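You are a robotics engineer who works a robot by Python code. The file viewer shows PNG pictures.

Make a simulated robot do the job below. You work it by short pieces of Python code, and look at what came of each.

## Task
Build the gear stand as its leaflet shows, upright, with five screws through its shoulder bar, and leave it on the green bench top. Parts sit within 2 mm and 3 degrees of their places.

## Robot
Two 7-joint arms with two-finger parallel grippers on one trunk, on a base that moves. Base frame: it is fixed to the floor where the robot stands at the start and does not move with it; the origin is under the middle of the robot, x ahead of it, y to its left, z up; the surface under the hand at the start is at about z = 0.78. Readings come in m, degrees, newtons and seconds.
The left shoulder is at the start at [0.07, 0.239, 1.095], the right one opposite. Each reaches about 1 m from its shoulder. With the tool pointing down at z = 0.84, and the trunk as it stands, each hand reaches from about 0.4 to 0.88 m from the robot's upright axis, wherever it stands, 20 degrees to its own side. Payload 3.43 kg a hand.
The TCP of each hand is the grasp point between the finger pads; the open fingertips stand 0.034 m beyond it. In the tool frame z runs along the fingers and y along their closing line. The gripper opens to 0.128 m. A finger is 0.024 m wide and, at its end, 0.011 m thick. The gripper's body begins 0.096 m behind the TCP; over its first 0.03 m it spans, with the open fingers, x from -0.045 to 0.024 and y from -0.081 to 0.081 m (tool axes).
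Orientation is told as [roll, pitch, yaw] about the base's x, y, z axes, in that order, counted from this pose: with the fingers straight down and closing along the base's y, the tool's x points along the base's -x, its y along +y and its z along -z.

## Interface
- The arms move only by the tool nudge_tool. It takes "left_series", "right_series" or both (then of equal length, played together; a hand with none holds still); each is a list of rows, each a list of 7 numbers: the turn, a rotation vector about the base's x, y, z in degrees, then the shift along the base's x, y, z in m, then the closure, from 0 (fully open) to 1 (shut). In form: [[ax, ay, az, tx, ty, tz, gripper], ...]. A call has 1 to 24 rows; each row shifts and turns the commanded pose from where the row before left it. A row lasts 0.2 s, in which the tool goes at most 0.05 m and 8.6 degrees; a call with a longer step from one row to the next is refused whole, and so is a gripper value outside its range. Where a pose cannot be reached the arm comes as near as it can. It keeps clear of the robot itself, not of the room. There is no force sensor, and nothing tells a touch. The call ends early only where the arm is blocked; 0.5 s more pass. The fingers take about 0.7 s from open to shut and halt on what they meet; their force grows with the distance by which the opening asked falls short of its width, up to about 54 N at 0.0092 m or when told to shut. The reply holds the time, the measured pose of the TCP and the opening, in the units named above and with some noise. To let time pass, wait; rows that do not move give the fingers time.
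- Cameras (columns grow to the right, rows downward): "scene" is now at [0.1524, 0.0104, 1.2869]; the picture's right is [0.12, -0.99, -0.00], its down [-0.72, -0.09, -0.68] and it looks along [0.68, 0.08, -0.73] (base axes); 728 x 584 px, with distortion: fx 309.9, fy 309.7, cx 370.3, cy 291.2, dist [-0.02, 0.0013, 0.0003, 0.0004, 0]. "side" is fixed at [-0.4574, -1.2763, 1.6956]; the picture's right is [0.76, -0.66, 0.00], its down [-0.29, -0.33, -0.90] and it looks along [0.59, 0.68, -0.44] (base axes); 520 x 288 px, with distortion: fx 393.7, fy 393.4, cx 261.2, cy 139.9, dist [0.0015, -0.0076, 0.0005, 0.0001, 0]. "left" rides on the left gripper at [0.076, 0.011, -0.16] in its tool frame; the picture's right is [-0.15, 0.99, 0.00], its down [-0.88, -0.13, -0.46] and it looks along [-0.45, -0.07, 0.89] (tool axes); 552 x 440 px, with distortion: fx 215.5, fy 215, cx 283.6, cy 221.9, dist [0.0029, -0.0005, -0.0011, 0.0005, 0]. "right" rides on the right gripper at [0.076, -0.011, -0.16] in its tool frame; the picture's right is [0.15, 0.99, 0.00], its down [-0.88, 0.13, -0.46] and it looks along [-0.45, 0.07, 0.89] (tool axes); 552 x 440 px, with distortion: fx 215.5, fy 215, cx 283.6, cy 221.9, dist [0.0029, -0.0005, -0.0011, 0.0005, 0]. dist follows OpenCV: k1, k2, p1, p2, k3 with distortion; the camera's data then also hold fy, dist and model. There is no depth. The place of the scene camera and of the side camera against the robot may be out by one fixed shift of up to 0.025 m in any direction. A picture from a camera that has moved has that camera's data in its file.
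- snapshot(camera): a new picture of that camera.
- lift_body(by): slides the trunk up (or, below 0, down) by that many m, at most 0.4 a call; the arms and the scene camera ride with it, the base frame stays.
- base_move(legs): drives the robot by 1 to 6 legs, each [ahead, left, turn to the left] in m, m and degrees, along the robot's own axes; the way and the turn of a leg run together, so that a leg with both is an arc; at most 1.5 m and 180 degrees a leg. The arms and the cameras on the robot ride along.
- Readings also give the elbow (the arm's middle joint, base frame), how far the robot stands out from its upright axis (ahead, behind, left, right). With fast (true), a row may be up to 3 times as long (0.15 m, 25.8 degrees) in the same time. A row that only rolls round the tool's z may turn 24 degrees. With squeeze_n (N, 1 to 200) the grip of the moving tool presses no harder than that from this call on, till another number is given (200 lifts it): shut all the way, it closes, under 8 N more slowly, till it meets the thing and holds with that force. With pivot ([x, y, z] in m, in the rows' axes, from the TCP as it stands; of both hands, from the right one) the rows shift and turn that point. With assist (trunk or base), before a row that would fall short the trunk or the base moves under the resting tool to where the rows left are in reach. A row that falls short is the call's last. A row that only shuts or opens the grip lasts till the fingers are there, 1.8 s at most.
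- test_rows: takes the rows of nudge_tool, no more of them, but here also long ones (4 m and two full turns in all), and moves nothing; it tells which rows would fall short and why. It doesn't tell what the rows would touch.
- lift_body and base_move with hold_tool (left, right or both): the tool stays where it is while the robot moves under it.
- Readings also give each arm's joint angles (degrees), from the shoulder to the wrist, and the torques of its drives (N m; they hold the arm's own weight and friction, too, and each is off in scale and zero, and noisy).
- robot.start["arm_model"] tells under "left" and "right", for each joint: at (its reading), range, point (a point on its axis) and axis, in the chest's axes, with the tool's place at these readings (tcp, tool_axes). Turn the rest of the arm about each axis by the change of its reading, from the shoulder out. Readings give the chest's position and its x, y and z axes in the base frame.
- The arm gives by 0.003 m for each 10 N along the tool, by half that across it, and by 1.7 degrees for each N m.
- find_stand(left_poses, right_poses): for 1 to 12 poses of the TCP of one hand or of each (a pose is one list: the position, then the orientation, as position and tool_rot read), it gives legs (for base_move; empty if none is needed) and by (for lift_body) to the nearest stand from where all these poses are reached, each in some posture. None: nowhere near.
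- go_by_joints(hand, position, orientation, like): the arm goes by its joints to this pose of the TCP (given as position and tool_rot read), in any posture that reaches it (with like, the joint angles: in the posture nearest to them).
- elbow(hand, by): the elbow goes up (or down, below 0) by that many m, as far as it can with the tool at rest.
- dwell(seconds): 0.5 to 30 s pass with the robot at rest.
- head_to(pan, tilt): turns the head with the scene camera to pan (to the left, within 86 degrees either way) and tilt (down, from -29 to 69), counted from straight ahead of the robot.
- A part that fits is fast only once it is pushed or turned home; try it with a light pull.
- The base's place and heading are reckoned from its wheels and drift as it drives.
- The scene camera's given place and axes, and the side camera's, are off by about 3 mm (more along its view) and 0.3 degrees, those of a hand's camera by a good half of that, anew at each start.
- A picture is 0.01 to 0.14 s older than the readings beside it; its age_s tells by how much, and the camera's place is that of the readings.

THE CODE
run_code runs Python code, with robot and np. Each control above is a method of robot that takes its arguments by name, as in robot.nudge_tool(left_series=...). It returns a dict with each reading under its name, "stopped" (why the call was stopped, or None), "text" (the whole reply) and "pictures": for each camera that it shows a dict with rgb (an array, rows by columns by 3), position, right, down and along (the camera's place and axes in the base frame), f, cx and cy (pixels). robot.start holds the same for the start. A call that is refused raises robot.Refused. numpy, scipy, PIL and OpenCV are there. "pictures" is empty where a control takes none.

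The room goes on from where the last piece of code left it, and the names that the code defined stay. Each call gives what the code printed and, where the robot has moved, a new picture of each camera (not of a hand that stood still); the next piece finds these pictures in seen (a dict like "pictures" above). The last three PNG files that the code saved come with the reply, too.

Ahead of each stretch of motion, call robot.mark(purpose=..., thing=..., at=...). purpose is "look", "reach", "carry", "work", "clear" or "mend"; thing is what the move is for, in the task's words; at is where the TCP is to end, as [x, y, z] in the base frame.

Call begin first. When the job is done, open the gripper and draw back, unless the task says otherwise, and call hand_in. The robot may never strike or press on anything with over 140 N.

Request:
begin()

```text
The code runs in /workdir/runs/start0.
clock: 0.0
left_position: [0.6845, 0.1347, 1.0181]
left_tool_rot: [0.1, 0.1, 0.1]
left_finger_gap: 0.1278
left_joint angles: [90.9, 21.5, -64.4, 78.0, 84.9, -115.4, 55.5]
left_joint torques: [29.27, 0.49, 11.59, 2.59, 0.33, 0.12, 0.17]
left_elbow: [0.4803, 0.3696, 1.1142]
right_position: [0.568, -0.351, 1.0679]
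right_tool_rot: [0.0, 0.1, 0.1]
right_finger_gap: 0.1278
right_joint angles: [100.5, 52.9, -71.3, 99.7, -78.4, 115.2, -129.6]
right_joint torques: [22.88, -4.55, 7.82, -1.18, -0.07, 0.07, -0.02]
right_elbow: [0.346, -0.5623, 1.1577]
trunk travel left (down, up): [-0.575, 0.365]
robot x, y, heading: [-0.0002, 0.0019, -0.1]
stands out: [0.741, 0.299, 0.454, 0.646]
chest position: [0.005, -0.0013, 1.0954]
chest axes: [[1.0, 0.0, -0.0045], [0.0, 1.0, 0.0009], [0.0045, -0.0009, 1.0]]
head pan, tilt: [6.9, 46.6]
at 0 s; pictures: scene, right, left, side
```

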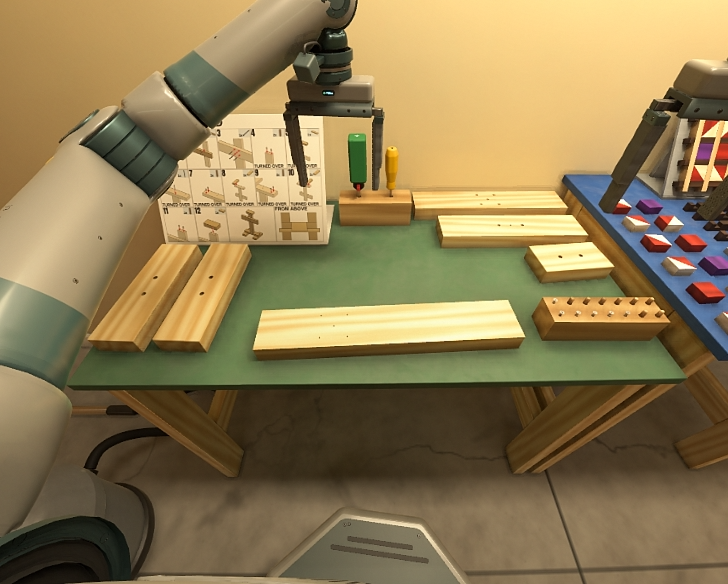

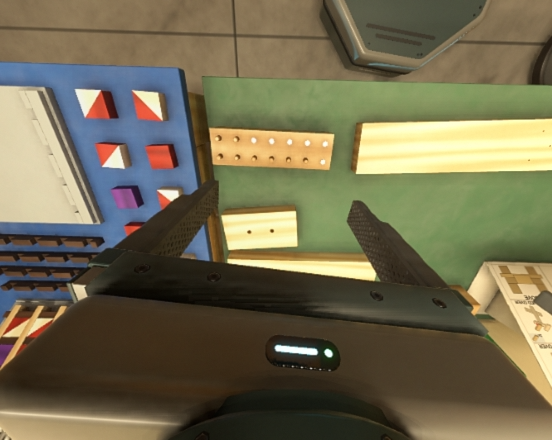

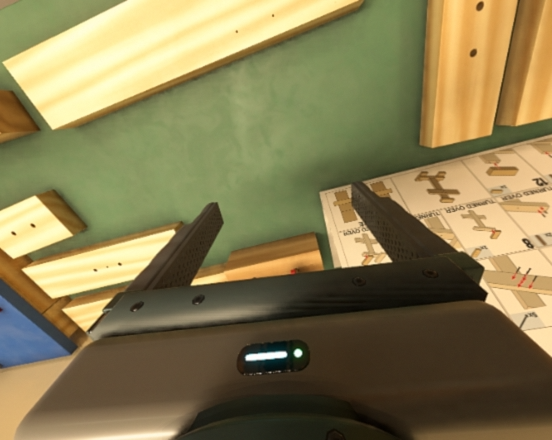

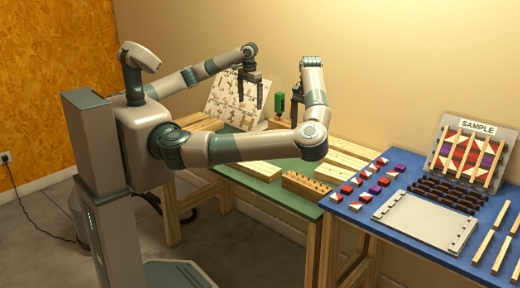

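```python
import cv2, os, json, pickle
from PIL import Image
print(os.getcwd())
st=robot.start
print(st.keys())
for k,v in st['pictures'].items():
    print(k,{kk:(vv if kk!='rgb' else vv.shape) for kk,vv in v.items()})
print(st['arm_model'])
def crop(pic,x0,y0,x1,y1,s,name):
    im=pic['rgb'] if isinstance(pic,dict) else pic
    c=im[y0:y1,x0:x1]
    c=cv2.resize(c,None,fx=s,fy=s,interpolation=cv2.INTER_CUBIC)
    Image.fromarray(c).save(name)
sc=st['pictures']['scene']
crop(sc,150,100,350,260,6,'a.png')
crop(sc,330,120,700,360,3,'b.png')
crop(st['pictures']['left'],300,120,552,320,5,'c.png')
```

```text
/workdir/runs/start0
dict_keys(['stopped', 'text', 'clock', 'left_position', 'left_tool_rot', 'left_finger_gap', 'left_joint angles', 'left_joint torques', 'left_elbow', 'right_position', 'right_tool_rot', 'right_finger_gap', 'right_joint angles', 'right_joint torques', 'right_elbow', 'trunk travel left (down, up)', 'robot x, y, heading', 'stands out', 'chest position', 'chest axes', 'head pan, tilt', 'pictures', 'arm_model'])
scene {'position': array([0.1524, 0.0104, 1.2869]), 'right': array([ 0.1197, -0.9928, -0.0015]), 'down': array([-0.7239, -0.0863, -0.6845]), 'along': array([ 0.6794,  0.083 , -0.729 ]), 'f': 309.9, 'cx': 370.3, 'cy': 291.2, 'fy': 309.7, 'dist': array([-0.02  ,  0.0013,  0.0003,  0.0004,  0.    ]), 'model': 'radial', 'age_s': 0.098, 'rgb': (584, 728, 3)}
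right {'position': array([ 0.491 , -0.3636,  1.2277]), 'right': array([-1.474e-01,  9.891e-01,  1.000e-04]), 'down': array([0.881 , 0.1313, 0.4545]), 'along': array([ 0.4494,  0.0671, -0.8908]), 'f': 215.5, 'cx': 283.6, 'cy': 221.9, 'fy': 215.0, 'dist': array([ 0.0029, -0.0005, -0.0011,  0.0005,  0.    ]), 'model': 'radial', 'age_s': 0.1, 'rgb': (440, 552, 3)}
left {'position': array([0.6092, 0.1462, 1.1781]), 'right': array([1.444e-01, 9.895e-01, 6.000e-04]), 'down': array([ 0.8813, -0.1289,  0.4545]), 'along': array([ 0.4498, -0.0651, -0.8907]), 'f': 215.5, 'cx': 283.6, 'cy': 221.9, 'fy': 215.0, 'dist': array([ 0.0029, -0.0005, -0.0011,  0.0005,  0.    ]), 'model': 'radial', 'age_s': 0.099, 'rgb': (440, 552, 3)}
side {'position': array([-0.4574, -1.2763,  1.6956]), 'right': array([ 0.7554, -0.6553,  0.    ]), 'down': array([-0.2873, -0.3312, -0.8988]), 'along': array([ 0.5889,  0.6789, -0.4385]), 'f': 393.7, 'cx': 261.2, 'cy': 139.9, 'fy': 393.4, 'dist': array([ 0.0015, -0.0076,  0.0005,  0.0001,  0.    ]), 'model': 'radial', 'age_s': 0.095, 'rgb': (288, 520, 3)}
{'left': {'at': [90.86, 21.48, -64.41, 77.95, 84.88, -115.37, 55.52], 'range': [[-66.0, 170.0], [-23.0, 147.0], [-147.0, 147.0], [2.0, 144.0], [-164.0, 164.0], [-115.0, 115.0], [-172.0, 172.0]], 'point': [[0.065, 0.1643, 0.0005], [0.065, 0.2405, 0.0004], [0.1846, 0.2875, 0.0027], [0.4741, 0.37, 0.0224], [0.5564, 0.3072, 0.0666], [0.6729, 0.1369, 0.1658], [0.6733, 0.1369, 0.1108]], 'axis': [[0.0, -1.0, 0.0009], [-0.0195, 0.0009, 0.9998], [-0.9304, -0.3662, -0.0178], [0.1757, -0.4027, -0.8983], [-0.5089, 0.744, -0.4331], [-0.8236, -0.5671, -0.0063], [-0.0081, 0.0007, 1.0]], 'slides': [False, False, False, False, False, False, False], 'tcp': [0.6748, 0.1368, -0.0702], 'tool_axes': [[-1.0, -0.0012, -0.0081], [-0.0012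, 1.0, -0.0007], [0.0081, -0.0007, -1.0]]}, 'right': {'at': [100.52, 52.93, -71.29, 99.69, -78.38, 115.24, -129.59], 'range': [[-66.0, 170.0], [-23.0, 147.0], [-147.0, 147.0], [2.0, 144.0], [-164.0, 164.0], [-115.0, 115.0], [-172.0, 172.0]], 'point': [[0.065, -0.1623, 0.0008], [0.065, -0.2384, 0.0009], [0.1411, -0.341, 0.0155], [0.341, -0.5615, 0.0644], [0.4255, -0.5089, 0.1169], [0.5567, -0.3493, 0.2153], [0.5571, -0.3493, 0.1603]], 'axis': [[0.0, -1.0, 0.0009], [0.187, -0.0009, -0.9824], [0.5922, -0.7977, 0.1135], [-0.4285, -0.1926, 0.8828], [0.573, 0.6975, 0.4303], [-0.7706, 0.6373, -0.0068], [0.008, -0.0011, -1.0]], 'slides': [False, False, False, False, False, False, False], 'tcp': [0.5586, -0.3495, -0.0206], 'tool_axes': [[-1.0, -0.0001, -0.008], [-0.0001, 1.0, -0.0011], [0.008, -0.0011, -1.0]]}}
at 0 s; pictures: a.png, b.png, c.png
```

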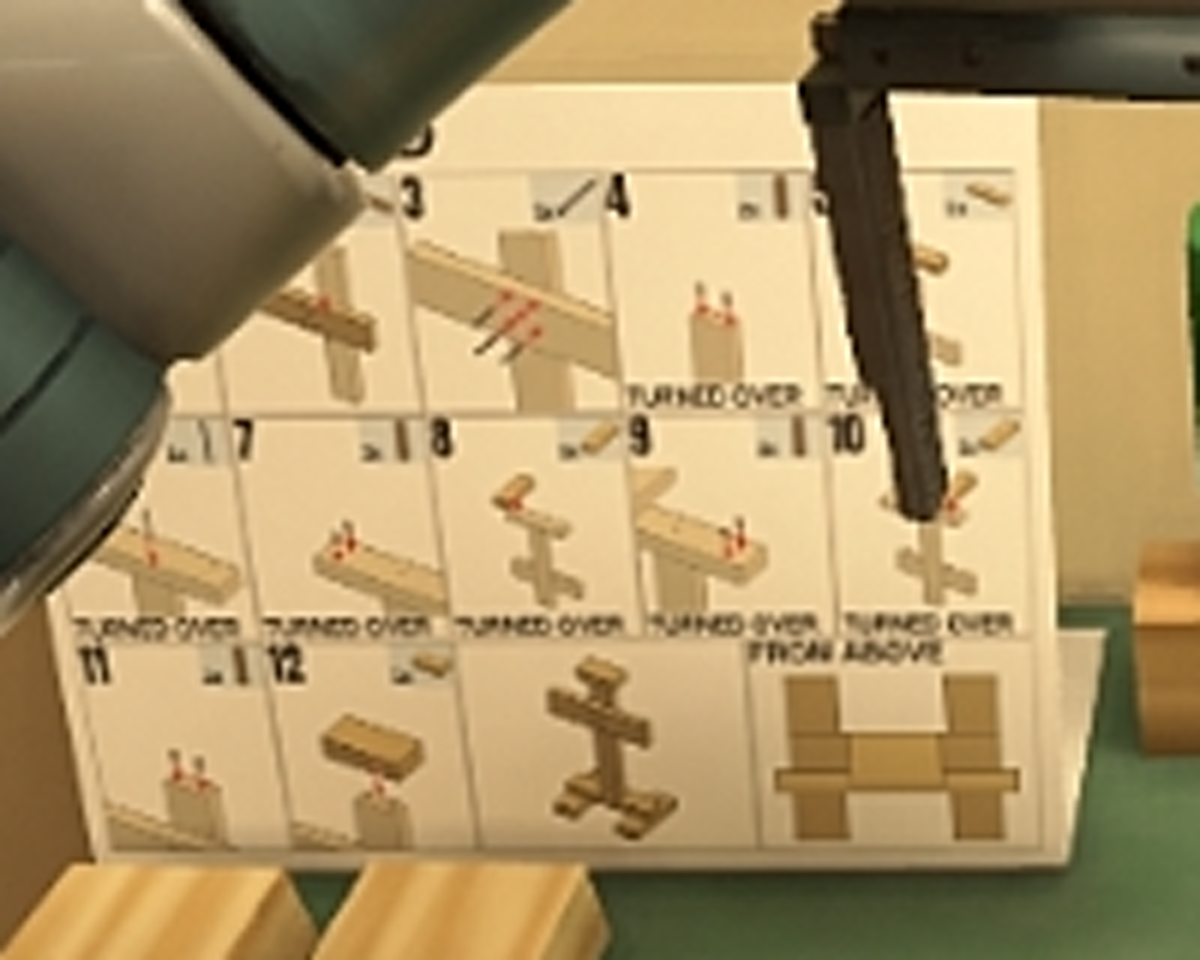

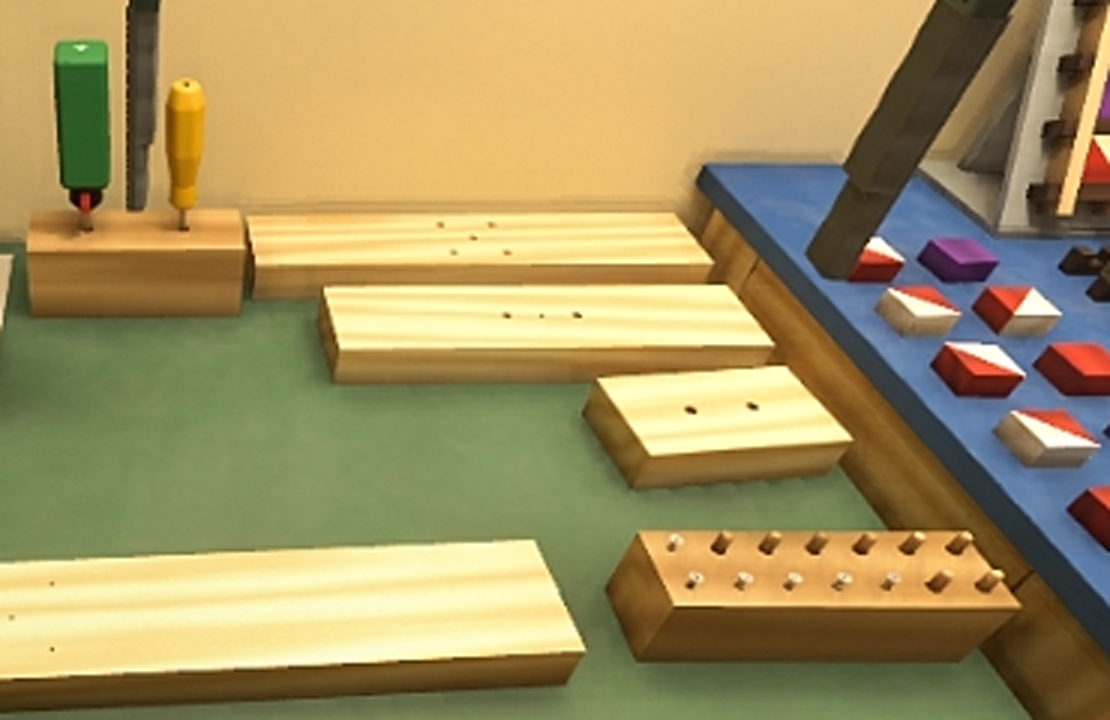

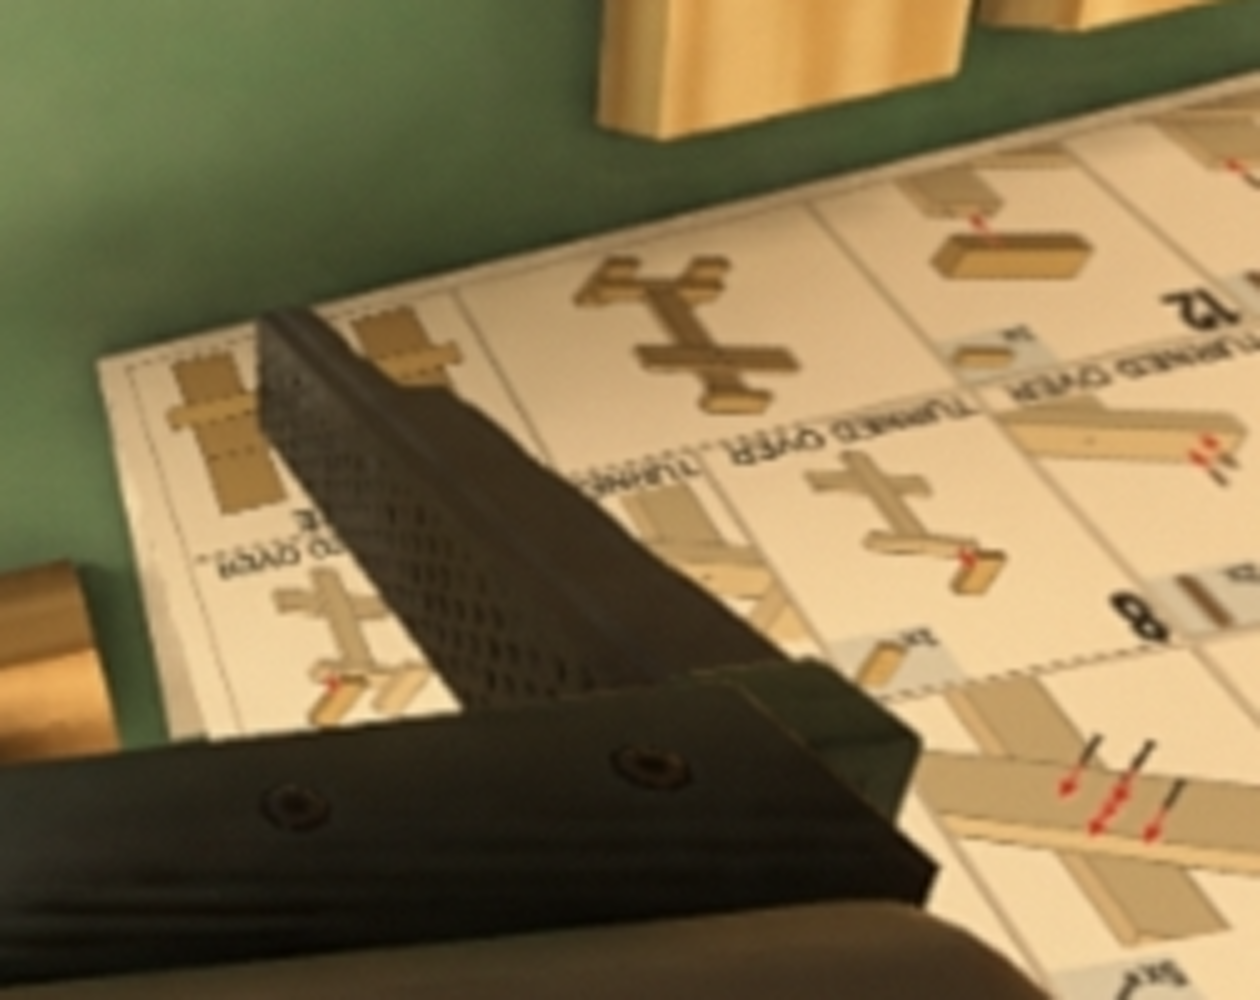

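```python
import time
lib = r'''
import numpy as np, cv2, pickle, os, time
from PIL import Image
from scipy.spatial.transform import Rotation as Rot
from scipy.optimize import least_squares
np.set_printoptions(precision=4, suppress=True, linewidth=160)
def K_of(p): return np.array([[p['f'],0,p['cx']],[0,p.get('fy',p['f']),p['cy']],[0,0,1.]])
def Rc(p):
    R=np.stack([p['right'],p['down'],p['along']],1).astype(float)
    u,s,vt=np.linalg.svd(R); return u@vt
def ray(p,uv):
    uv=np.array(uv,float).reshape(-1,1,2)
    n=cv2.undistortPoints(uv,K_of(p),np.array(p['dist'],float)).reshape(-1,2)
    d=np.c_[n,np.ones(len(n))]@Rc(p).T
    return d/np.linalg.norm(d,axis=1,keepdims=True)
def onz(p,uv,z):
    d=ray(p,uv); o=np.array(p['position'])
    t=(z-o[2])/d[:,2]
    r=o+d*t[:,None]
    return r[0] if np.array(uv).ndim==1 else r
def onplane(p,uv,p0,n):
    d=ray(p,uv); o=np.array(p['position']); n=np.array(n,float)
    t=((np.array(p0)-o)@n)/(d@n)
    r=o+d*t[:,None]
    return r[0] if np.array(uv).ndim==1 else r
def proj(p,X):
    X=np.array(X,float); one=X.ndim==1
    Xc=(X.reshape(-1,3)-p['position'])@Rc(p)
    uv,_=cv2.projectPoints(Xc,np.zeros(3),np.zeros(3),K_of(p),np.array(p['dist'],float))
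    uv=uv.reshape(-1,2)
    return uv[0] if one else uv
def tri(obs):
    A=np.zeros((3,3));b=np.zeros(3)
    for p,uv in obs:
        d=ray(p,uv)[0];M=np.eye(3)-np.outer(d,d);A+=M;b+=M@p['position']
    X=np.linalg.solve(A,b)
    return X,[np.round(proj(p,X)-uv,2) for p,uv in obs]
def crop(pic,x0,y0,x1,y1,s,name=None,grid=0,marks=None,gain=None):
    im=pic['rgb'] if isinstance(pic,dict) else pic
    x0=max(int(x0),0);y0=max(int(y0),0);x1=min(int(x1),im.shape[1]);y1=min(int(y1),im.shape[0])
    c=im[y0:y1,x0:x1].astype(np.float32)
    if gain: c=255*(c/255)**gain
    c=cv2.resize(c,None,fx=s,fy=s,interpolation=cv2.INTER_CUBIC)
    c=np.ascontiguousarray(np.clip(c,0,255).astype(np.uint8))
    if grid:
        for x in range((x0//grid+1)*grid,x1,grid):
            X=int((x-x0+.5)*s); cv2.line(c,(X,0),(X,8),(0,255,255),1); cv2.putText(c,str(x),(X-12,20),0,.4,(0,255,255),1)
        for y in range((y0//grid+1)*grid,y1,grid):
            Y=int((y-y0+.5)*s); cv2.line(c,(0,Y),(8,Y),(0,255,255),1); cv2.putText(c,str(y),(10,Y+4),0,.4,(0,255,255),1)
    if marks is not None:
        for m in np.array(marks).reshape(-1,2):
            if not np.all(np.abs(m)<5000): continue
            X=int(round((m[0]-x0+.5)*s-.5));Y=int(round((m[1]-y0+.5)*s-.5))
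            cv2.drawMarker(c,(X,Y),(0,0,255),cv2.MARKER_CROSS,11,1)
    if name: Image.fromarray(c).save(name)
    return c
def save(c,name): Image.fromarray(np.clip(c,0,255).astype(np.uint8)).save(name)
def hcat(cs,name):
    h=max(c.shape[0] for c in cs)
    save(np.concatenate([np.pad(c,((0,h-c.shape[0]),(0,4),(0,0))) for c in cs],1),name)
def ortho(p,o,ex,ey,w,h,res):
    o=np.array(o,float);ex=np.array(ex,float);ey=np.array(ey,float)
    W=int(w/res);H=int(h/res)
    u,v=np.meshgrid(np.arange(W)*res,np.arange(H)*res)
    X=o+u[...,None]*ex+v[...,None]*ey
    Xc=(X-p['position'])@Rc(p)
    x=Xc[...,0]/Xc[...,2];y=Xc[...,1]/Xc[...,2]
    k1,k2,p1,p2,k3=p['dist'];r2=x*x+y*y;f=1+k1*r2+k2*r2*r2
    xd=x*f+2*p1*x*y+p2*(r2+2*x*x);yd=y*f+p1*(r2+2*y*y)+2*p2*x*y
    mx=(xd*p['f']+p['cx']).astype(np.float32);my=(yd*p['fy']+p['cy']).astype(np.float32)
    mx[Xc[...,2]<0]=-10
    return cv2.remap(p['rgb'].astype(np.float32),mx,my,cv2.INTER_CUBIC)
R0=np.diag([-1.,1,-1])
def Rtool(rpy): return Rot.from_euler('xyz',rpy,degrees=True).as_matrix()@R0
def rpy_of(R): return Rot.from_matrix(R@R0.T).as_euler('xyz',degrees=True)
'''
open('lib.py','w').write(lib)
exec(lib)
def snap(cam,n=1):
    ps=[]
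    for i in range(n):
        r=robot.snapshot(camera=cam); ps.append(r['pictures'][cam])
    p=dict(ps[-1]); p['rgb']=np.mean([q['rgb'].astype(np.float32) for q in ps],0)
    for k in ['position','right','down','along']: p[k]=np.mean([q[k] for q in ps],0)
    p['all']=[q['position'] for q in ps]
    p['r']={k:v for k,v in r.items() if k!='pictures'}
    return p
t=time.time()
S0=snap('scene',6);L0=snap('left',6);Rr0=snap('right',6);D0=snap('side',6)
print(time.time()-t, S0['r'], np.array(L0['all']))
crop(S0,60,220,400,400,4,'a.png',grid=20)
crop(S0,380,170,700,400,4,'b.png',grid=20)
crop(Rr0,190,60,552,290,4,'c.png',grid=20)
```

```text
13.559731483459473 {'stopped': None, 'text': 'taken', 'taken': ''} [[0.6092 0.1462 1.1781]
 [0.6092 0.1462 1.1781]
 [0.6092 0.1462 1.1781]
 [0.6092 0.1462 1.1781]
 [0.6092 0.1462 1.1781]
 [0.6092 0.1462 1.1781]]
at 0 s; pictures: a.png, b.png, c.png
```

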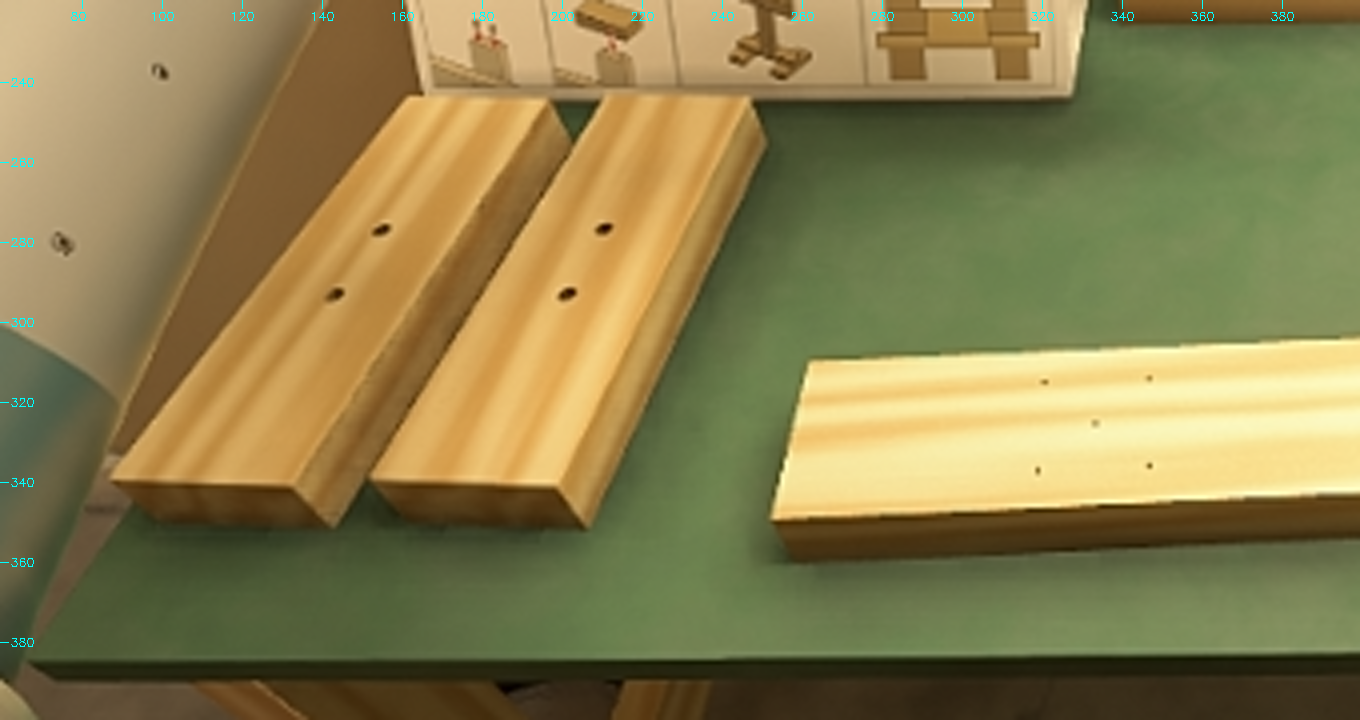

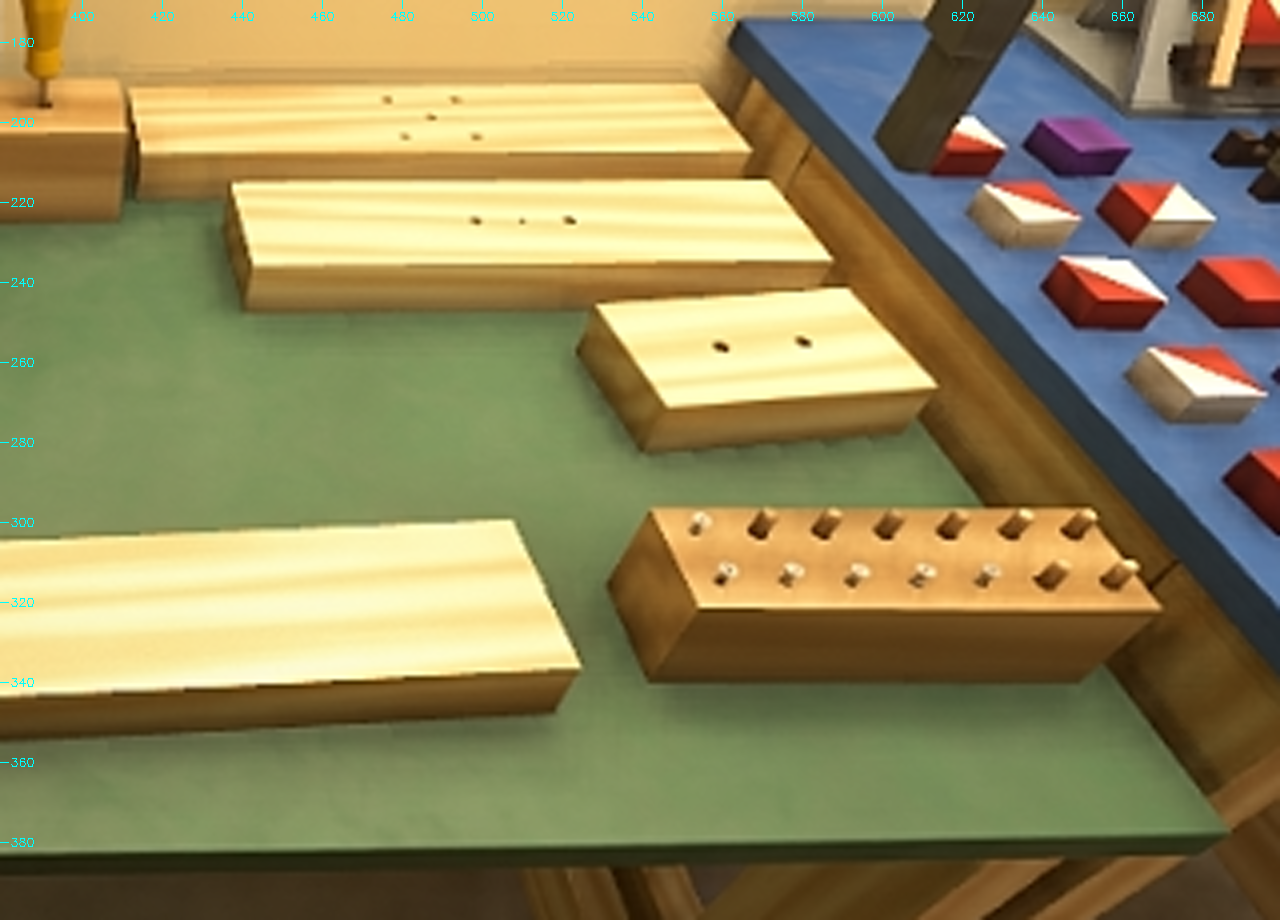

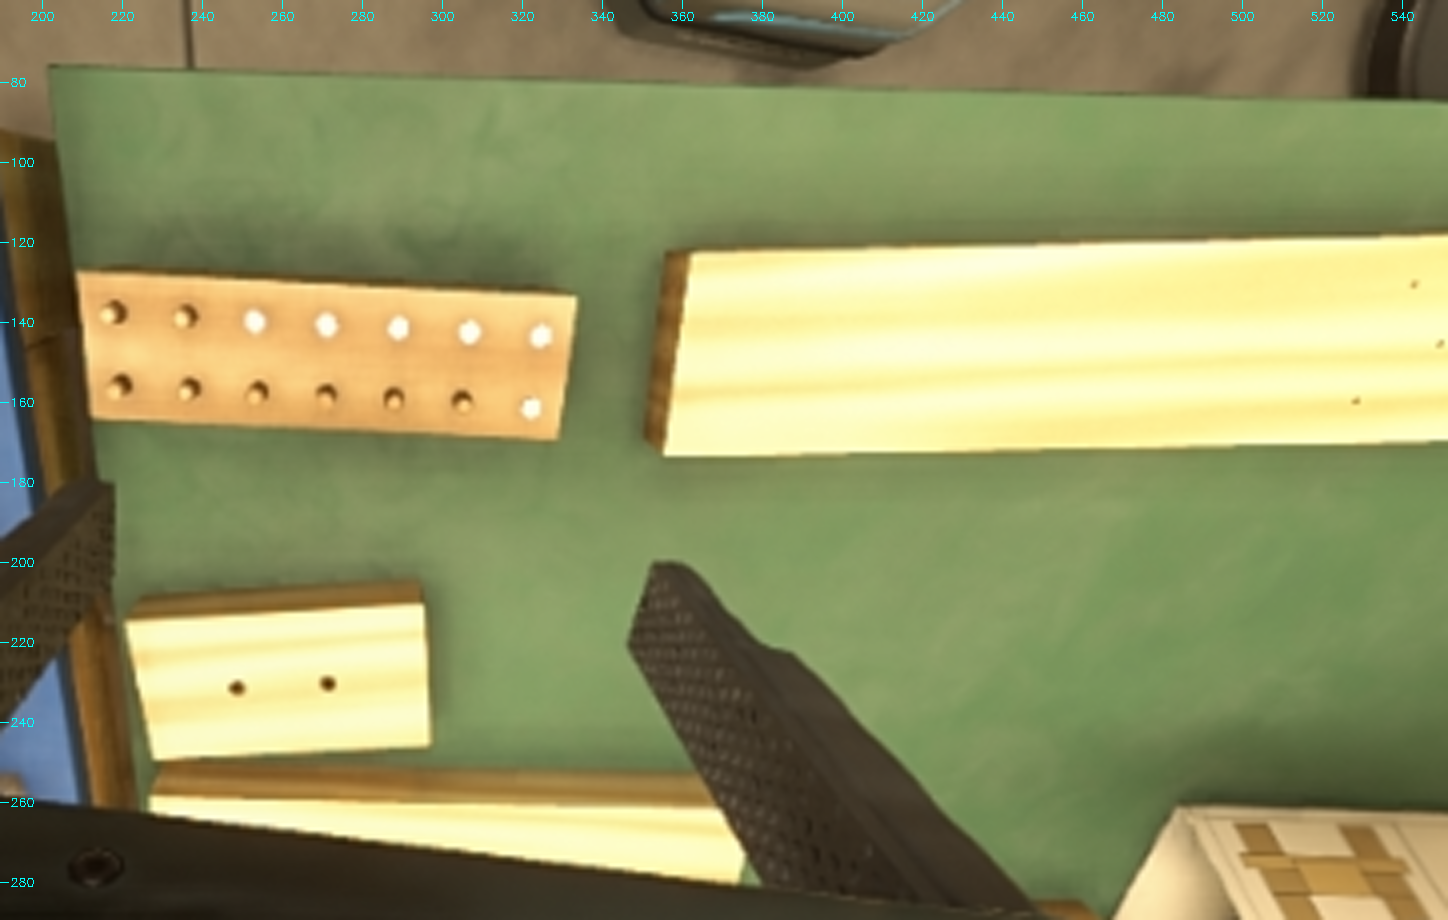

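```python
crop(L0,0,0,300,320,4,'a.png',grid=20)
crop(L0,280,0,552,200,4,'b.png',grid=20)
crop(D0,190,50,400,240,6,'c.png',grid=20)
```

```text
at 0 s; pictures: a.png, b.png, c.png
```

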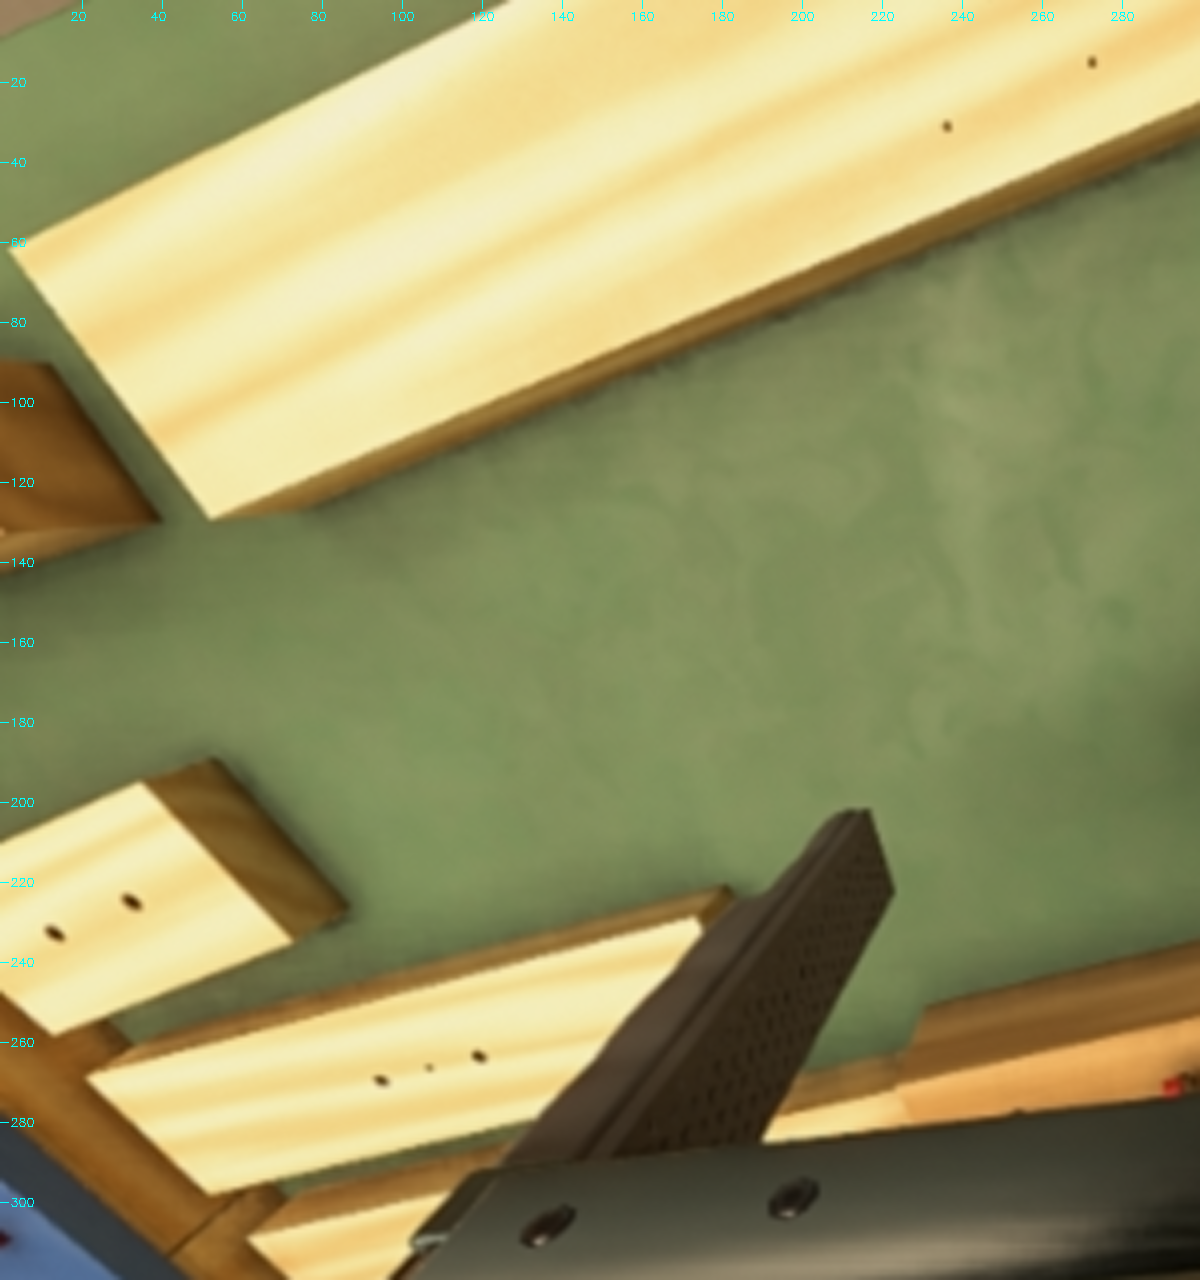

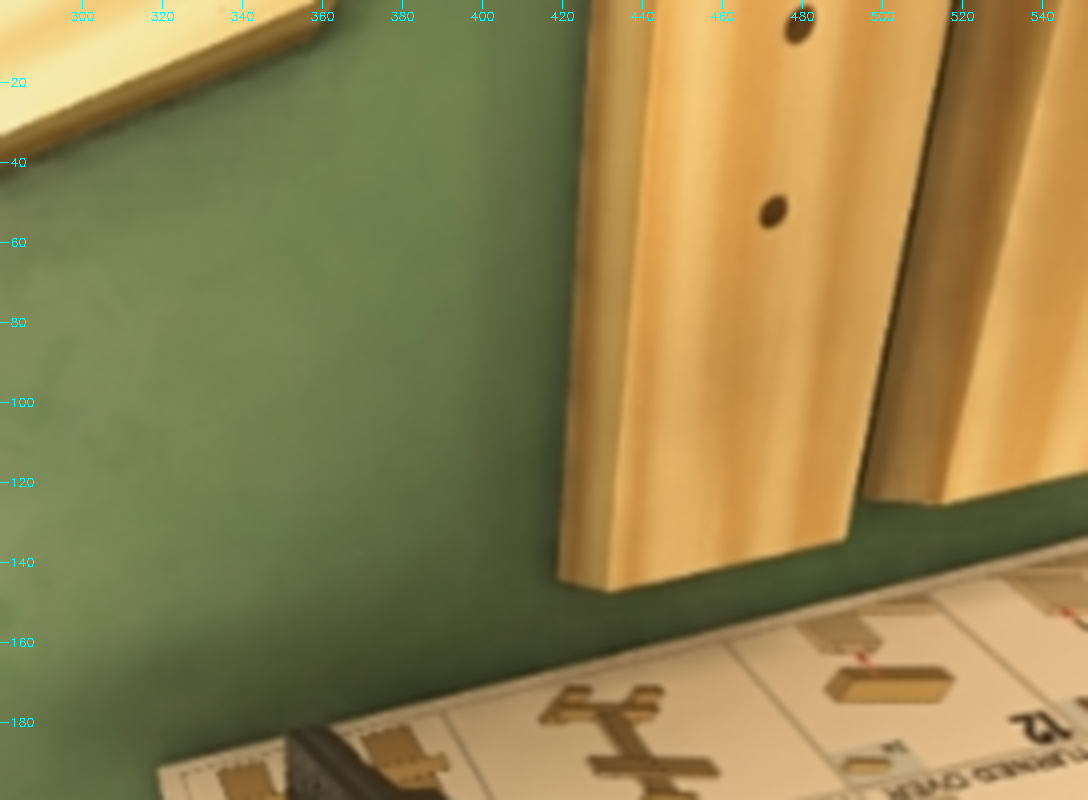

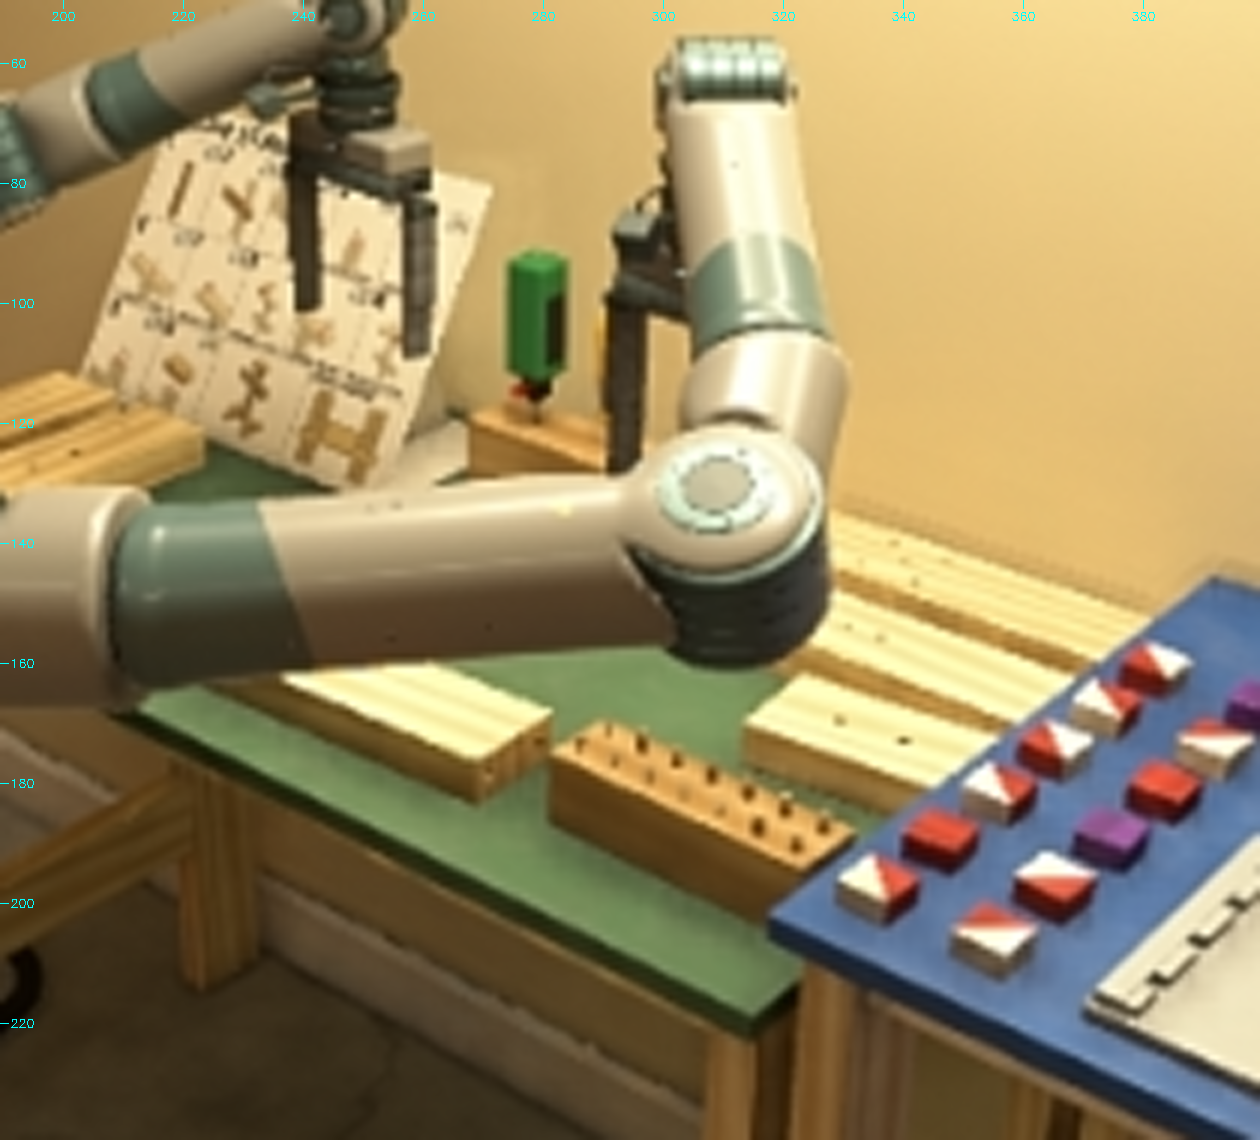

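```python
def blob(p,uv,r=4,dark=True):
    g=p['rgb'].astype(np.float32)[...,1]
    x,y=int(round(uv[0])),int(round(uv[1]))
    w=g[y-r:y+r+1,x-r:x+r+1]
    bg=np.median(np.r_[w[0],w[-1],w[:,0],w[:,-1]])
    d=(bg-w) if dark else (w-bg)
    d=np.clip(d-0.25*d.max(),0,None)
    yy,xx=np.mgrid[y-r:y+r+1,x-r:x+r+1]
    return np.array([(d*xx).sum()/d.sum(),(d*yy).sum()/d.sum()])
pts={
 'post_NR':{'S':(524.5,336.3),'R':(362.3,122.5),'L':(1.5,61.3)},
 'post_FR':{'S':(508,299.3),'R':(355.2,173.7),'L':(51.7,129.5)},
 'hFR':{'S':blob(S0,(346.7,313.8)),'R':blob(Rr0,(528.3,159.7)),'L':blob(L0,(236,31))},
 'hFL':{'S':blob(S0,(320.5,314.8)),'L':blob(L0,(272.5,15))},
 'hNR':{'S':blob(S0,(346.7,335.8)),'R':blob(Rr0,(543,130.3))},
 'cap1':{'S':blob(S0,(580.2,254.8)),'R':blob(Rr0,(248.5,231.3)),'L':blob(L0,(13.3,233))},
 'cap2':{'S':blob(S0,(559.6,256)),'R':blob(Rr0,(271.3,230.3)),'L':blob(L0,(32.5,225))},
 'base1':{'S':blob(S0,(521.7,224.3)),'L':blob(L0,(94.8,269.5))},
 'base2':{'S':blob(S0,(498.3,224.5)),'L':blob(L0,(119.3,263.5))},
 'foot1a':{'S':blob(S0,(210.3,276.5),5),'L':blob(L0,(472.8,52.5),7)},
 'foot1FR':{'S':(247,243.5),'L':(431.8,147.3)},
 'capNL':{'S':(546.2,271.2),'R':(295.3,210.3),'L':(34.8,195)},
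 'capFL':{'S':(528.3,245.3),'R':(297,245.8),'L':(72.8,235)},
}
C={'S':S0,'R':Rr0,'L':L0}
for k,v in pts.items():
    if 'R' in v and 'L' in v: print(k,'RL',tri([(C[c],v[c]) for c in 'RL']))
    print(k,tri([(C[c],v[c]) for c in v]))
def adj(p,dt,dr):
    q=dict(p);R=Rot.from_rotvec(dr).as_matrix()
    q['position']=p['position']+dt
    for k in ['right','down','along']: q[k]=R@p[k]
    return q
names=list(pts)
def res(x):
    cs={'S':adj(S0,x[0:3],x[3:6]),'R':adj(Rr0,x[6:9],x[9:12]),'L':adj(L0,x[12:15],x[15:18])}
    r=[x[0:3]/.012,x[3:6]/np.radians(.3),x[6:9]/.002,x[9:12]/np.radians(.25),x[12:15]/.002,x[15:18]/np.radians(.25)]
    for i,k in enumerate(names):
        for c,uv in pts[k].items(): r.append((proj(cs[c],x[18+3*i:21+3*i])-uv)/.25)
    return np.concatenate(r)
x0=np.r_[np.zeros(18),np.concatenate([tri([(C[c],v[c]) for c in v])[0] for v in pts.values()])]
s=least_squares(res,x0,x_scale=1e-3)
print(s.x[:18].reshape(-1,3),s.cost)
for i,k in enumerate(names): print(k,s.x[18+3*i:21+3*i])
```

```text
post_NR RL (array([ 0.4901, -0.2266,  0.8144]), [array([-0.96,  1.79]), array([-1.37, -2.79])])
post_NR (array([ 0.4946, -0.2247,  0.8242]), [array([-0.05,  4.91]), array([1.12, 5.11]), array([-6.19, -0.52])])
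post_FR RL (array([ 0.5788, -0.2118,  0.8147]), [array([-0.73,  1.56]), array([-0.63, -2.23])])
post_FR (array([ 0.5816, -0.2104,  0.8243]), [array([-0.46,  4.57]), array([1.04, 4.4 ]), array([-4.7 , -0.01])])
hFR RL (array([0.5057, 0.0995, 0.815 ]), [array([-1.34,  1.09]), array([-0.09, -2.41])])
hFR (array([0.5096, 0.0982, 0.8242]), [array([0.41, 3.77]), array([1.67, 4.14]), array([-1.76, -0.74])])
hFL (array([0.5045, 0.1479, 0.8316]), [array([-0.13,  0.01]), array([-0.18,  0.12])])
hNR (array([0.4591, 0.0865, 0.8276]), [array([1.78, 3.52]), array([2.51, 3.33])])
cap1 RL (array([ 0.7397, -0.4057,  0.8114]), [array([-0.35,  1.25]), array([ 0.14, -1.48])])
cap1 (array([ 0.7395, -0.4009,  0.8229]), [array([-0.59,  4.81]), array([1.11, 4.08]), array([-4.35,  1.08])])
cap2 RL (array([ 0.7289, -0.3559,  0.8122]), [array([-0.35,  1.24]), array([ 0.08, -1.49])])
cap2 (array([ 0.7291, -0.3522,  0.8231]), [array([-0.57,  4.73]), array([1.1 , 4.01]), array([-4.06,  1.02])])
base1 (array([ 0.8435, -0.2861,  0.8306]), [array([-1.92,  2.18]), array([-3.01,  2.68])])
base2 (array([ 0.835 , -0.2267,  0.8318]), [array([-1.82,  1.97]), array([-2.73,  2.48])])
foot1a (array([0.5773, 0.4   , 0.8316]), [array([1.45, 0.58]), array([ 3.11, -1.01])])
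foot1FR (array([0.6888, 0.3636, 0.8368]), [array([1.14, 0.41]), array([ 2.13, -0.37])])
capNL RL (array([ 0.6736, -0.3123,  0.8114]), [array([-0.45,  1.45]), array([-0.14, -1.81])])
capNL (array([ 0.6749, -0.3088,  0.8224]), [array([-0.31,  4.92]), array([1.31, 4.39]), array([-4.35,  0.71])])
capFL RL (array([ 0.7604, -0.2929,  0.8121]), [array([-0.29,  1.12]), array([ 0.11, -1.36])])
capFL (array([ 0.7605, -0.2897,  0.8229]), [array([-0.34,  4.91]), array([1.35, 4.  ]), array([-3.25,  1.31])])
[[-0.0103 -0.0011 -0.0102]
 [ 0.0034  0.0033 -0.0037]
 [ 0.0018 -0.0002  0.    ]
 [-0.0017 -0.0033  0.0016]
 [-0.0015  0.0002  0.0002]
 [-0.0007  0.0013 -0.0032]] 7.357548467933531
post_NR [ 0.4901 -0.2266  0.8151]
post_FR [ 0.5786 -0.2127  0.8153]
hFR [0.5058 0.0993 0.8147]
hFL [0.4975 0.1484 0.8152]
hNR [0.4561 0.0907 0.8148]
cap1 [ 0.7383 -0.4056  0.814 ]
cap2 [ 0.7277 -0.3563  0.8144]
base1 [ 0.8453 -0.2971  0.8143]
base2 [ 0.8376 -0.2371  0.8147]
foot1a [0.5751 0.4091 0.8141]
foot1FR [0.6928 0.3739 0.8149]
capNL [ 0.673  -0.3125  0.8135]
capFL [ 0.7593 -0.2933  0.8145]
at 0 s; pictures: none, as the robot has not moved
```

```python
camadj={'scene':(s.x[0:3].copy(),s.x[3:6].copy())}
Sa=adj(S0,*camadj['scene'])
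zt=0.8147
parts={'post':[(261.5,309.5),(508,299.3),(524.5,336.3),(252.3,349.3)],
'footA':[(210.7,242.7),(247,243.3),(199,340.8),(152,339.3)],
'footB':[(161,243.7),(196.5,244.2),(132.7,341),(87,339.3)],
'shoulder':[(411.8,191.5),(554.5,190.5),(567.3,206.7),(414.5,207.3)],
'base':[(437,215),(572,214.3),(587.5,234.3),(442.3,235.8)],
'cap':[(528.3,245.3),(591.5,241.5),(613.8,265.5),(546.2,271.2)]}
for k,v in parts.items():
    P=onz(Sa,v,zt); print(k); print(P[:,:2].round(4).tolist(), 'sides',[round(np.linalg.norm(P[i]-P[(i+1)%4]),4) for i in range(4)],'c',P.mean(0),'ang',np.degrees(np.arctan2(*( (P[0]-P[1]+P[3]-P[2])[[1,0]]))))
def height(p,top,bot,ztop):
    T=onz(p,top,ztop); 
    zs=np.linspace(ztop-.12,ztop,1201); e=np.linalg.norm(proj(p,np.c_[np.full_like(zs,T[0]),np.full_like(zs,T[1]),zs])-bot,axis=1)
    return zs[e.argmin()],e.min()
print(height(Sa,(252.3,349.3),(257,359.7),zt),height(Sa,(524.5,336.3),(518,347.7),zt),height(Sa,(199,340.8),(206,351.3),zt),height(Sa,(546.2,271.2),(540.7,282.5),zt),height(Sa,(442.3,235.8),(440.5,247),zt))
print('bench',onz(Sa,[(66,384.5),(686.5,377)],0.777))
print('sh holes',onz(Sa,[blob(S0,u,3) for u in [(476,194.2),(493.3,194.2),(487.2,198.7),(480.5,203.5),(498.3,203.5)]],zt))
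print('post holes',onz(Sa,[blob(S0,u,3) for u in [(320.5,314.8),(346.7,313.8),(333.2,325.2),(318.8,337),(346.7,335.8)]],zt))
print('base holes',onz(Sa,[blob(S0,u,4) for u in [(498.3,224.5),(509.8,224.5),(521.7,224.3)]],zt))
print('foot holes',onz(Sa,[blob(S0,u,5) for u in [(210.3,276.5),(201,292.7),(154.5,276.7),(143,292.7)]],zt))
Ra=adj(Rr0,s.x[6:9],s.x[9:12]);La=adj(L0,s.x[12:15],s.x[15:18])
for a,b in [((542,296.7),(329,169.3)),((554,321.5),(333.7,133.5)),((669.7,320.7),(208.5,127)),((561,312),(324.5,143.2)),((554.5,299.7),(322.3,161.2)),((661.5,311),(216.3,137.7)),((571.5,298),(304.8,160.5)),((651.3,298),(218.3,157))]:
    print(tri([(Sa,a),(Ra,b)]))
o=ortho(Sa,[1.1,0.7,zt],[0,-1,0],[-1,0,0],1.35,0.85,0.001)
save(o,'a.png')
crop(S0,320,120,430,240,9,'b.png',grid=10)
```

```text
post
[[0.4984, 0.2662], [0.5788, -0.2134], [0.4908, -0.2266], [0.4094, 0.2503]] sides [np.float64(0.4862), np.float64(0.0889), np.float64(0.4838), np.float64(0.0903)] c [0.4944 0.0191 0.8147] ang 99.60068037685744
footA
[[0.6868, 0.4638], [0.6938, 0.3745], [0.4153, 0.3527], [0.4083, 0.44]] sides [np.float64(0.0896), np.float64(0.2793), np.float64(0.0876), np.float64(0.2795)] c [0.5511 0.4077 0.8147] ang 94.54944432852086
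footB
[[0.6704, 0.5842], [0.6776, 0.4957], [0.4007, 0.4731], [0.394, 0.5604]] sides [np.float64(0.0887), np.float64(0.2779), np.float64(0.0875), np.float64(0.2774)] c [0.5357 0.5284 0.8147] ang 94.51294036990173
shoulder
[[0.9799, -0.0125], [1.0344, -0.4307], [0.9471, -0.4403], [0.8955, -0.0219]] sides [np.float64(0.4217), np.float64(0.0879), np.float64(0.4216), np.float64(0.0849)] c [ 0.9642 -0.2264  0.8147] ang 97.2284044536975
base
[[0.8644, -0.0818], [0.9095, -0.441], [0.8218, -0.4504], [0.7742, -0.0919]] sides [np.float64(0.362), np.float64(0.0883), np.float64(0.3616), np.float64(0.0907)] c [ 0.8425 -0.2663  0.8147] ang 97.35833006914041
cap
[[0.7599, -0.2933], [0.7928, -0.4496], [0.7084, -0.4677], [0.672, -0.3115]] sides [np.float64(0.1597), np.float64(0.0863), np.float64(0.1603), np.float64(0.0899)] c [ 0.7333 -0.3805  0.8147] ang 102.50014328790246
(np.float64(0.7807999999999999), np.float64(0.6508640620772679)) (np.float64(0.7783), np.float64(0.5127350322586152)) (np.float64(0.7808999999999999), np.float64(0.48700725638153286)) (np.float64(0.7807999999999999), np.float64(0.7011153906968562)) (np.float64(0.7801), np.float64(0.4459844184618763))
bench [[ 0.3224  0.5727  0.777 ]
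 [ 0.4609 -0.5146  0.777 ]]
sh holes [[ 0.9901 -0.1987  0.8147]
 [ 0.9922 -0.2475  0.8147]
 [ 0.9623 -0.2263  0.8147]
 [ 0.9298 -0.2032  0.8147]
 [ 0.9396 -0.2538  0.8147]]
post holes [[0.4979 0.1486 0.8147]
 [0.5059 0.0993 0.8147]
 [0.4768 0.1197 0.8147]
 [0.4476 0.1401 0.8147]
 [0.456  0.0906 0.8147]]
base holes [[ 0.8373 -0.2369  0.8147]
 [ 0.8397 -0.266   0.8147]
 [ 0.8446 -0.2968  0.8147]]
foot holes [[0.5745 0.4085 0.8147]
 [0.5269 0.4051 0.8147]
 [0.5601 0.5302 0.8147]
 [0.5131 0.526  0.8147]]
(array([ 0.5732, -0.2694,  0.8359]), [array([-0.1 , -0.11]), array([-0.08, -0.13])])
(array([ 0.5137, -0.2759,  0.8354]), [array([0.1, 0.1]), array([0.07, 0.12])])
(array([ 0.5351, -0.4832,  0.8391]), [array([0.6 , 0.27]), array([0.41, 0.48])])
(array([ 0.5303, -0.2892,  0.8439]), [array([0.1 , 0.09]), array([0.07, 0.12])])
(array([ 0.5598, -0.286 ,  0.8437]), [array([0.06, 0.06]), array([0.05, 0.08])])
(array([ 0.5479, -0.468 ,  0.8494]), [array([0.16, 0.08]), array([0.11, 0.13])])
(array([ 0.563 , -0.3165,  0.848 ]), [array([0.4 , 0.36]), array([0.28, 0.46])])
(array([ 0.5784, -0.4642,  0.8501]), [array([0.12, 0.06]), array([0.08, 0.1 ])])
at 0 s; pictures: a.png, b.png
```

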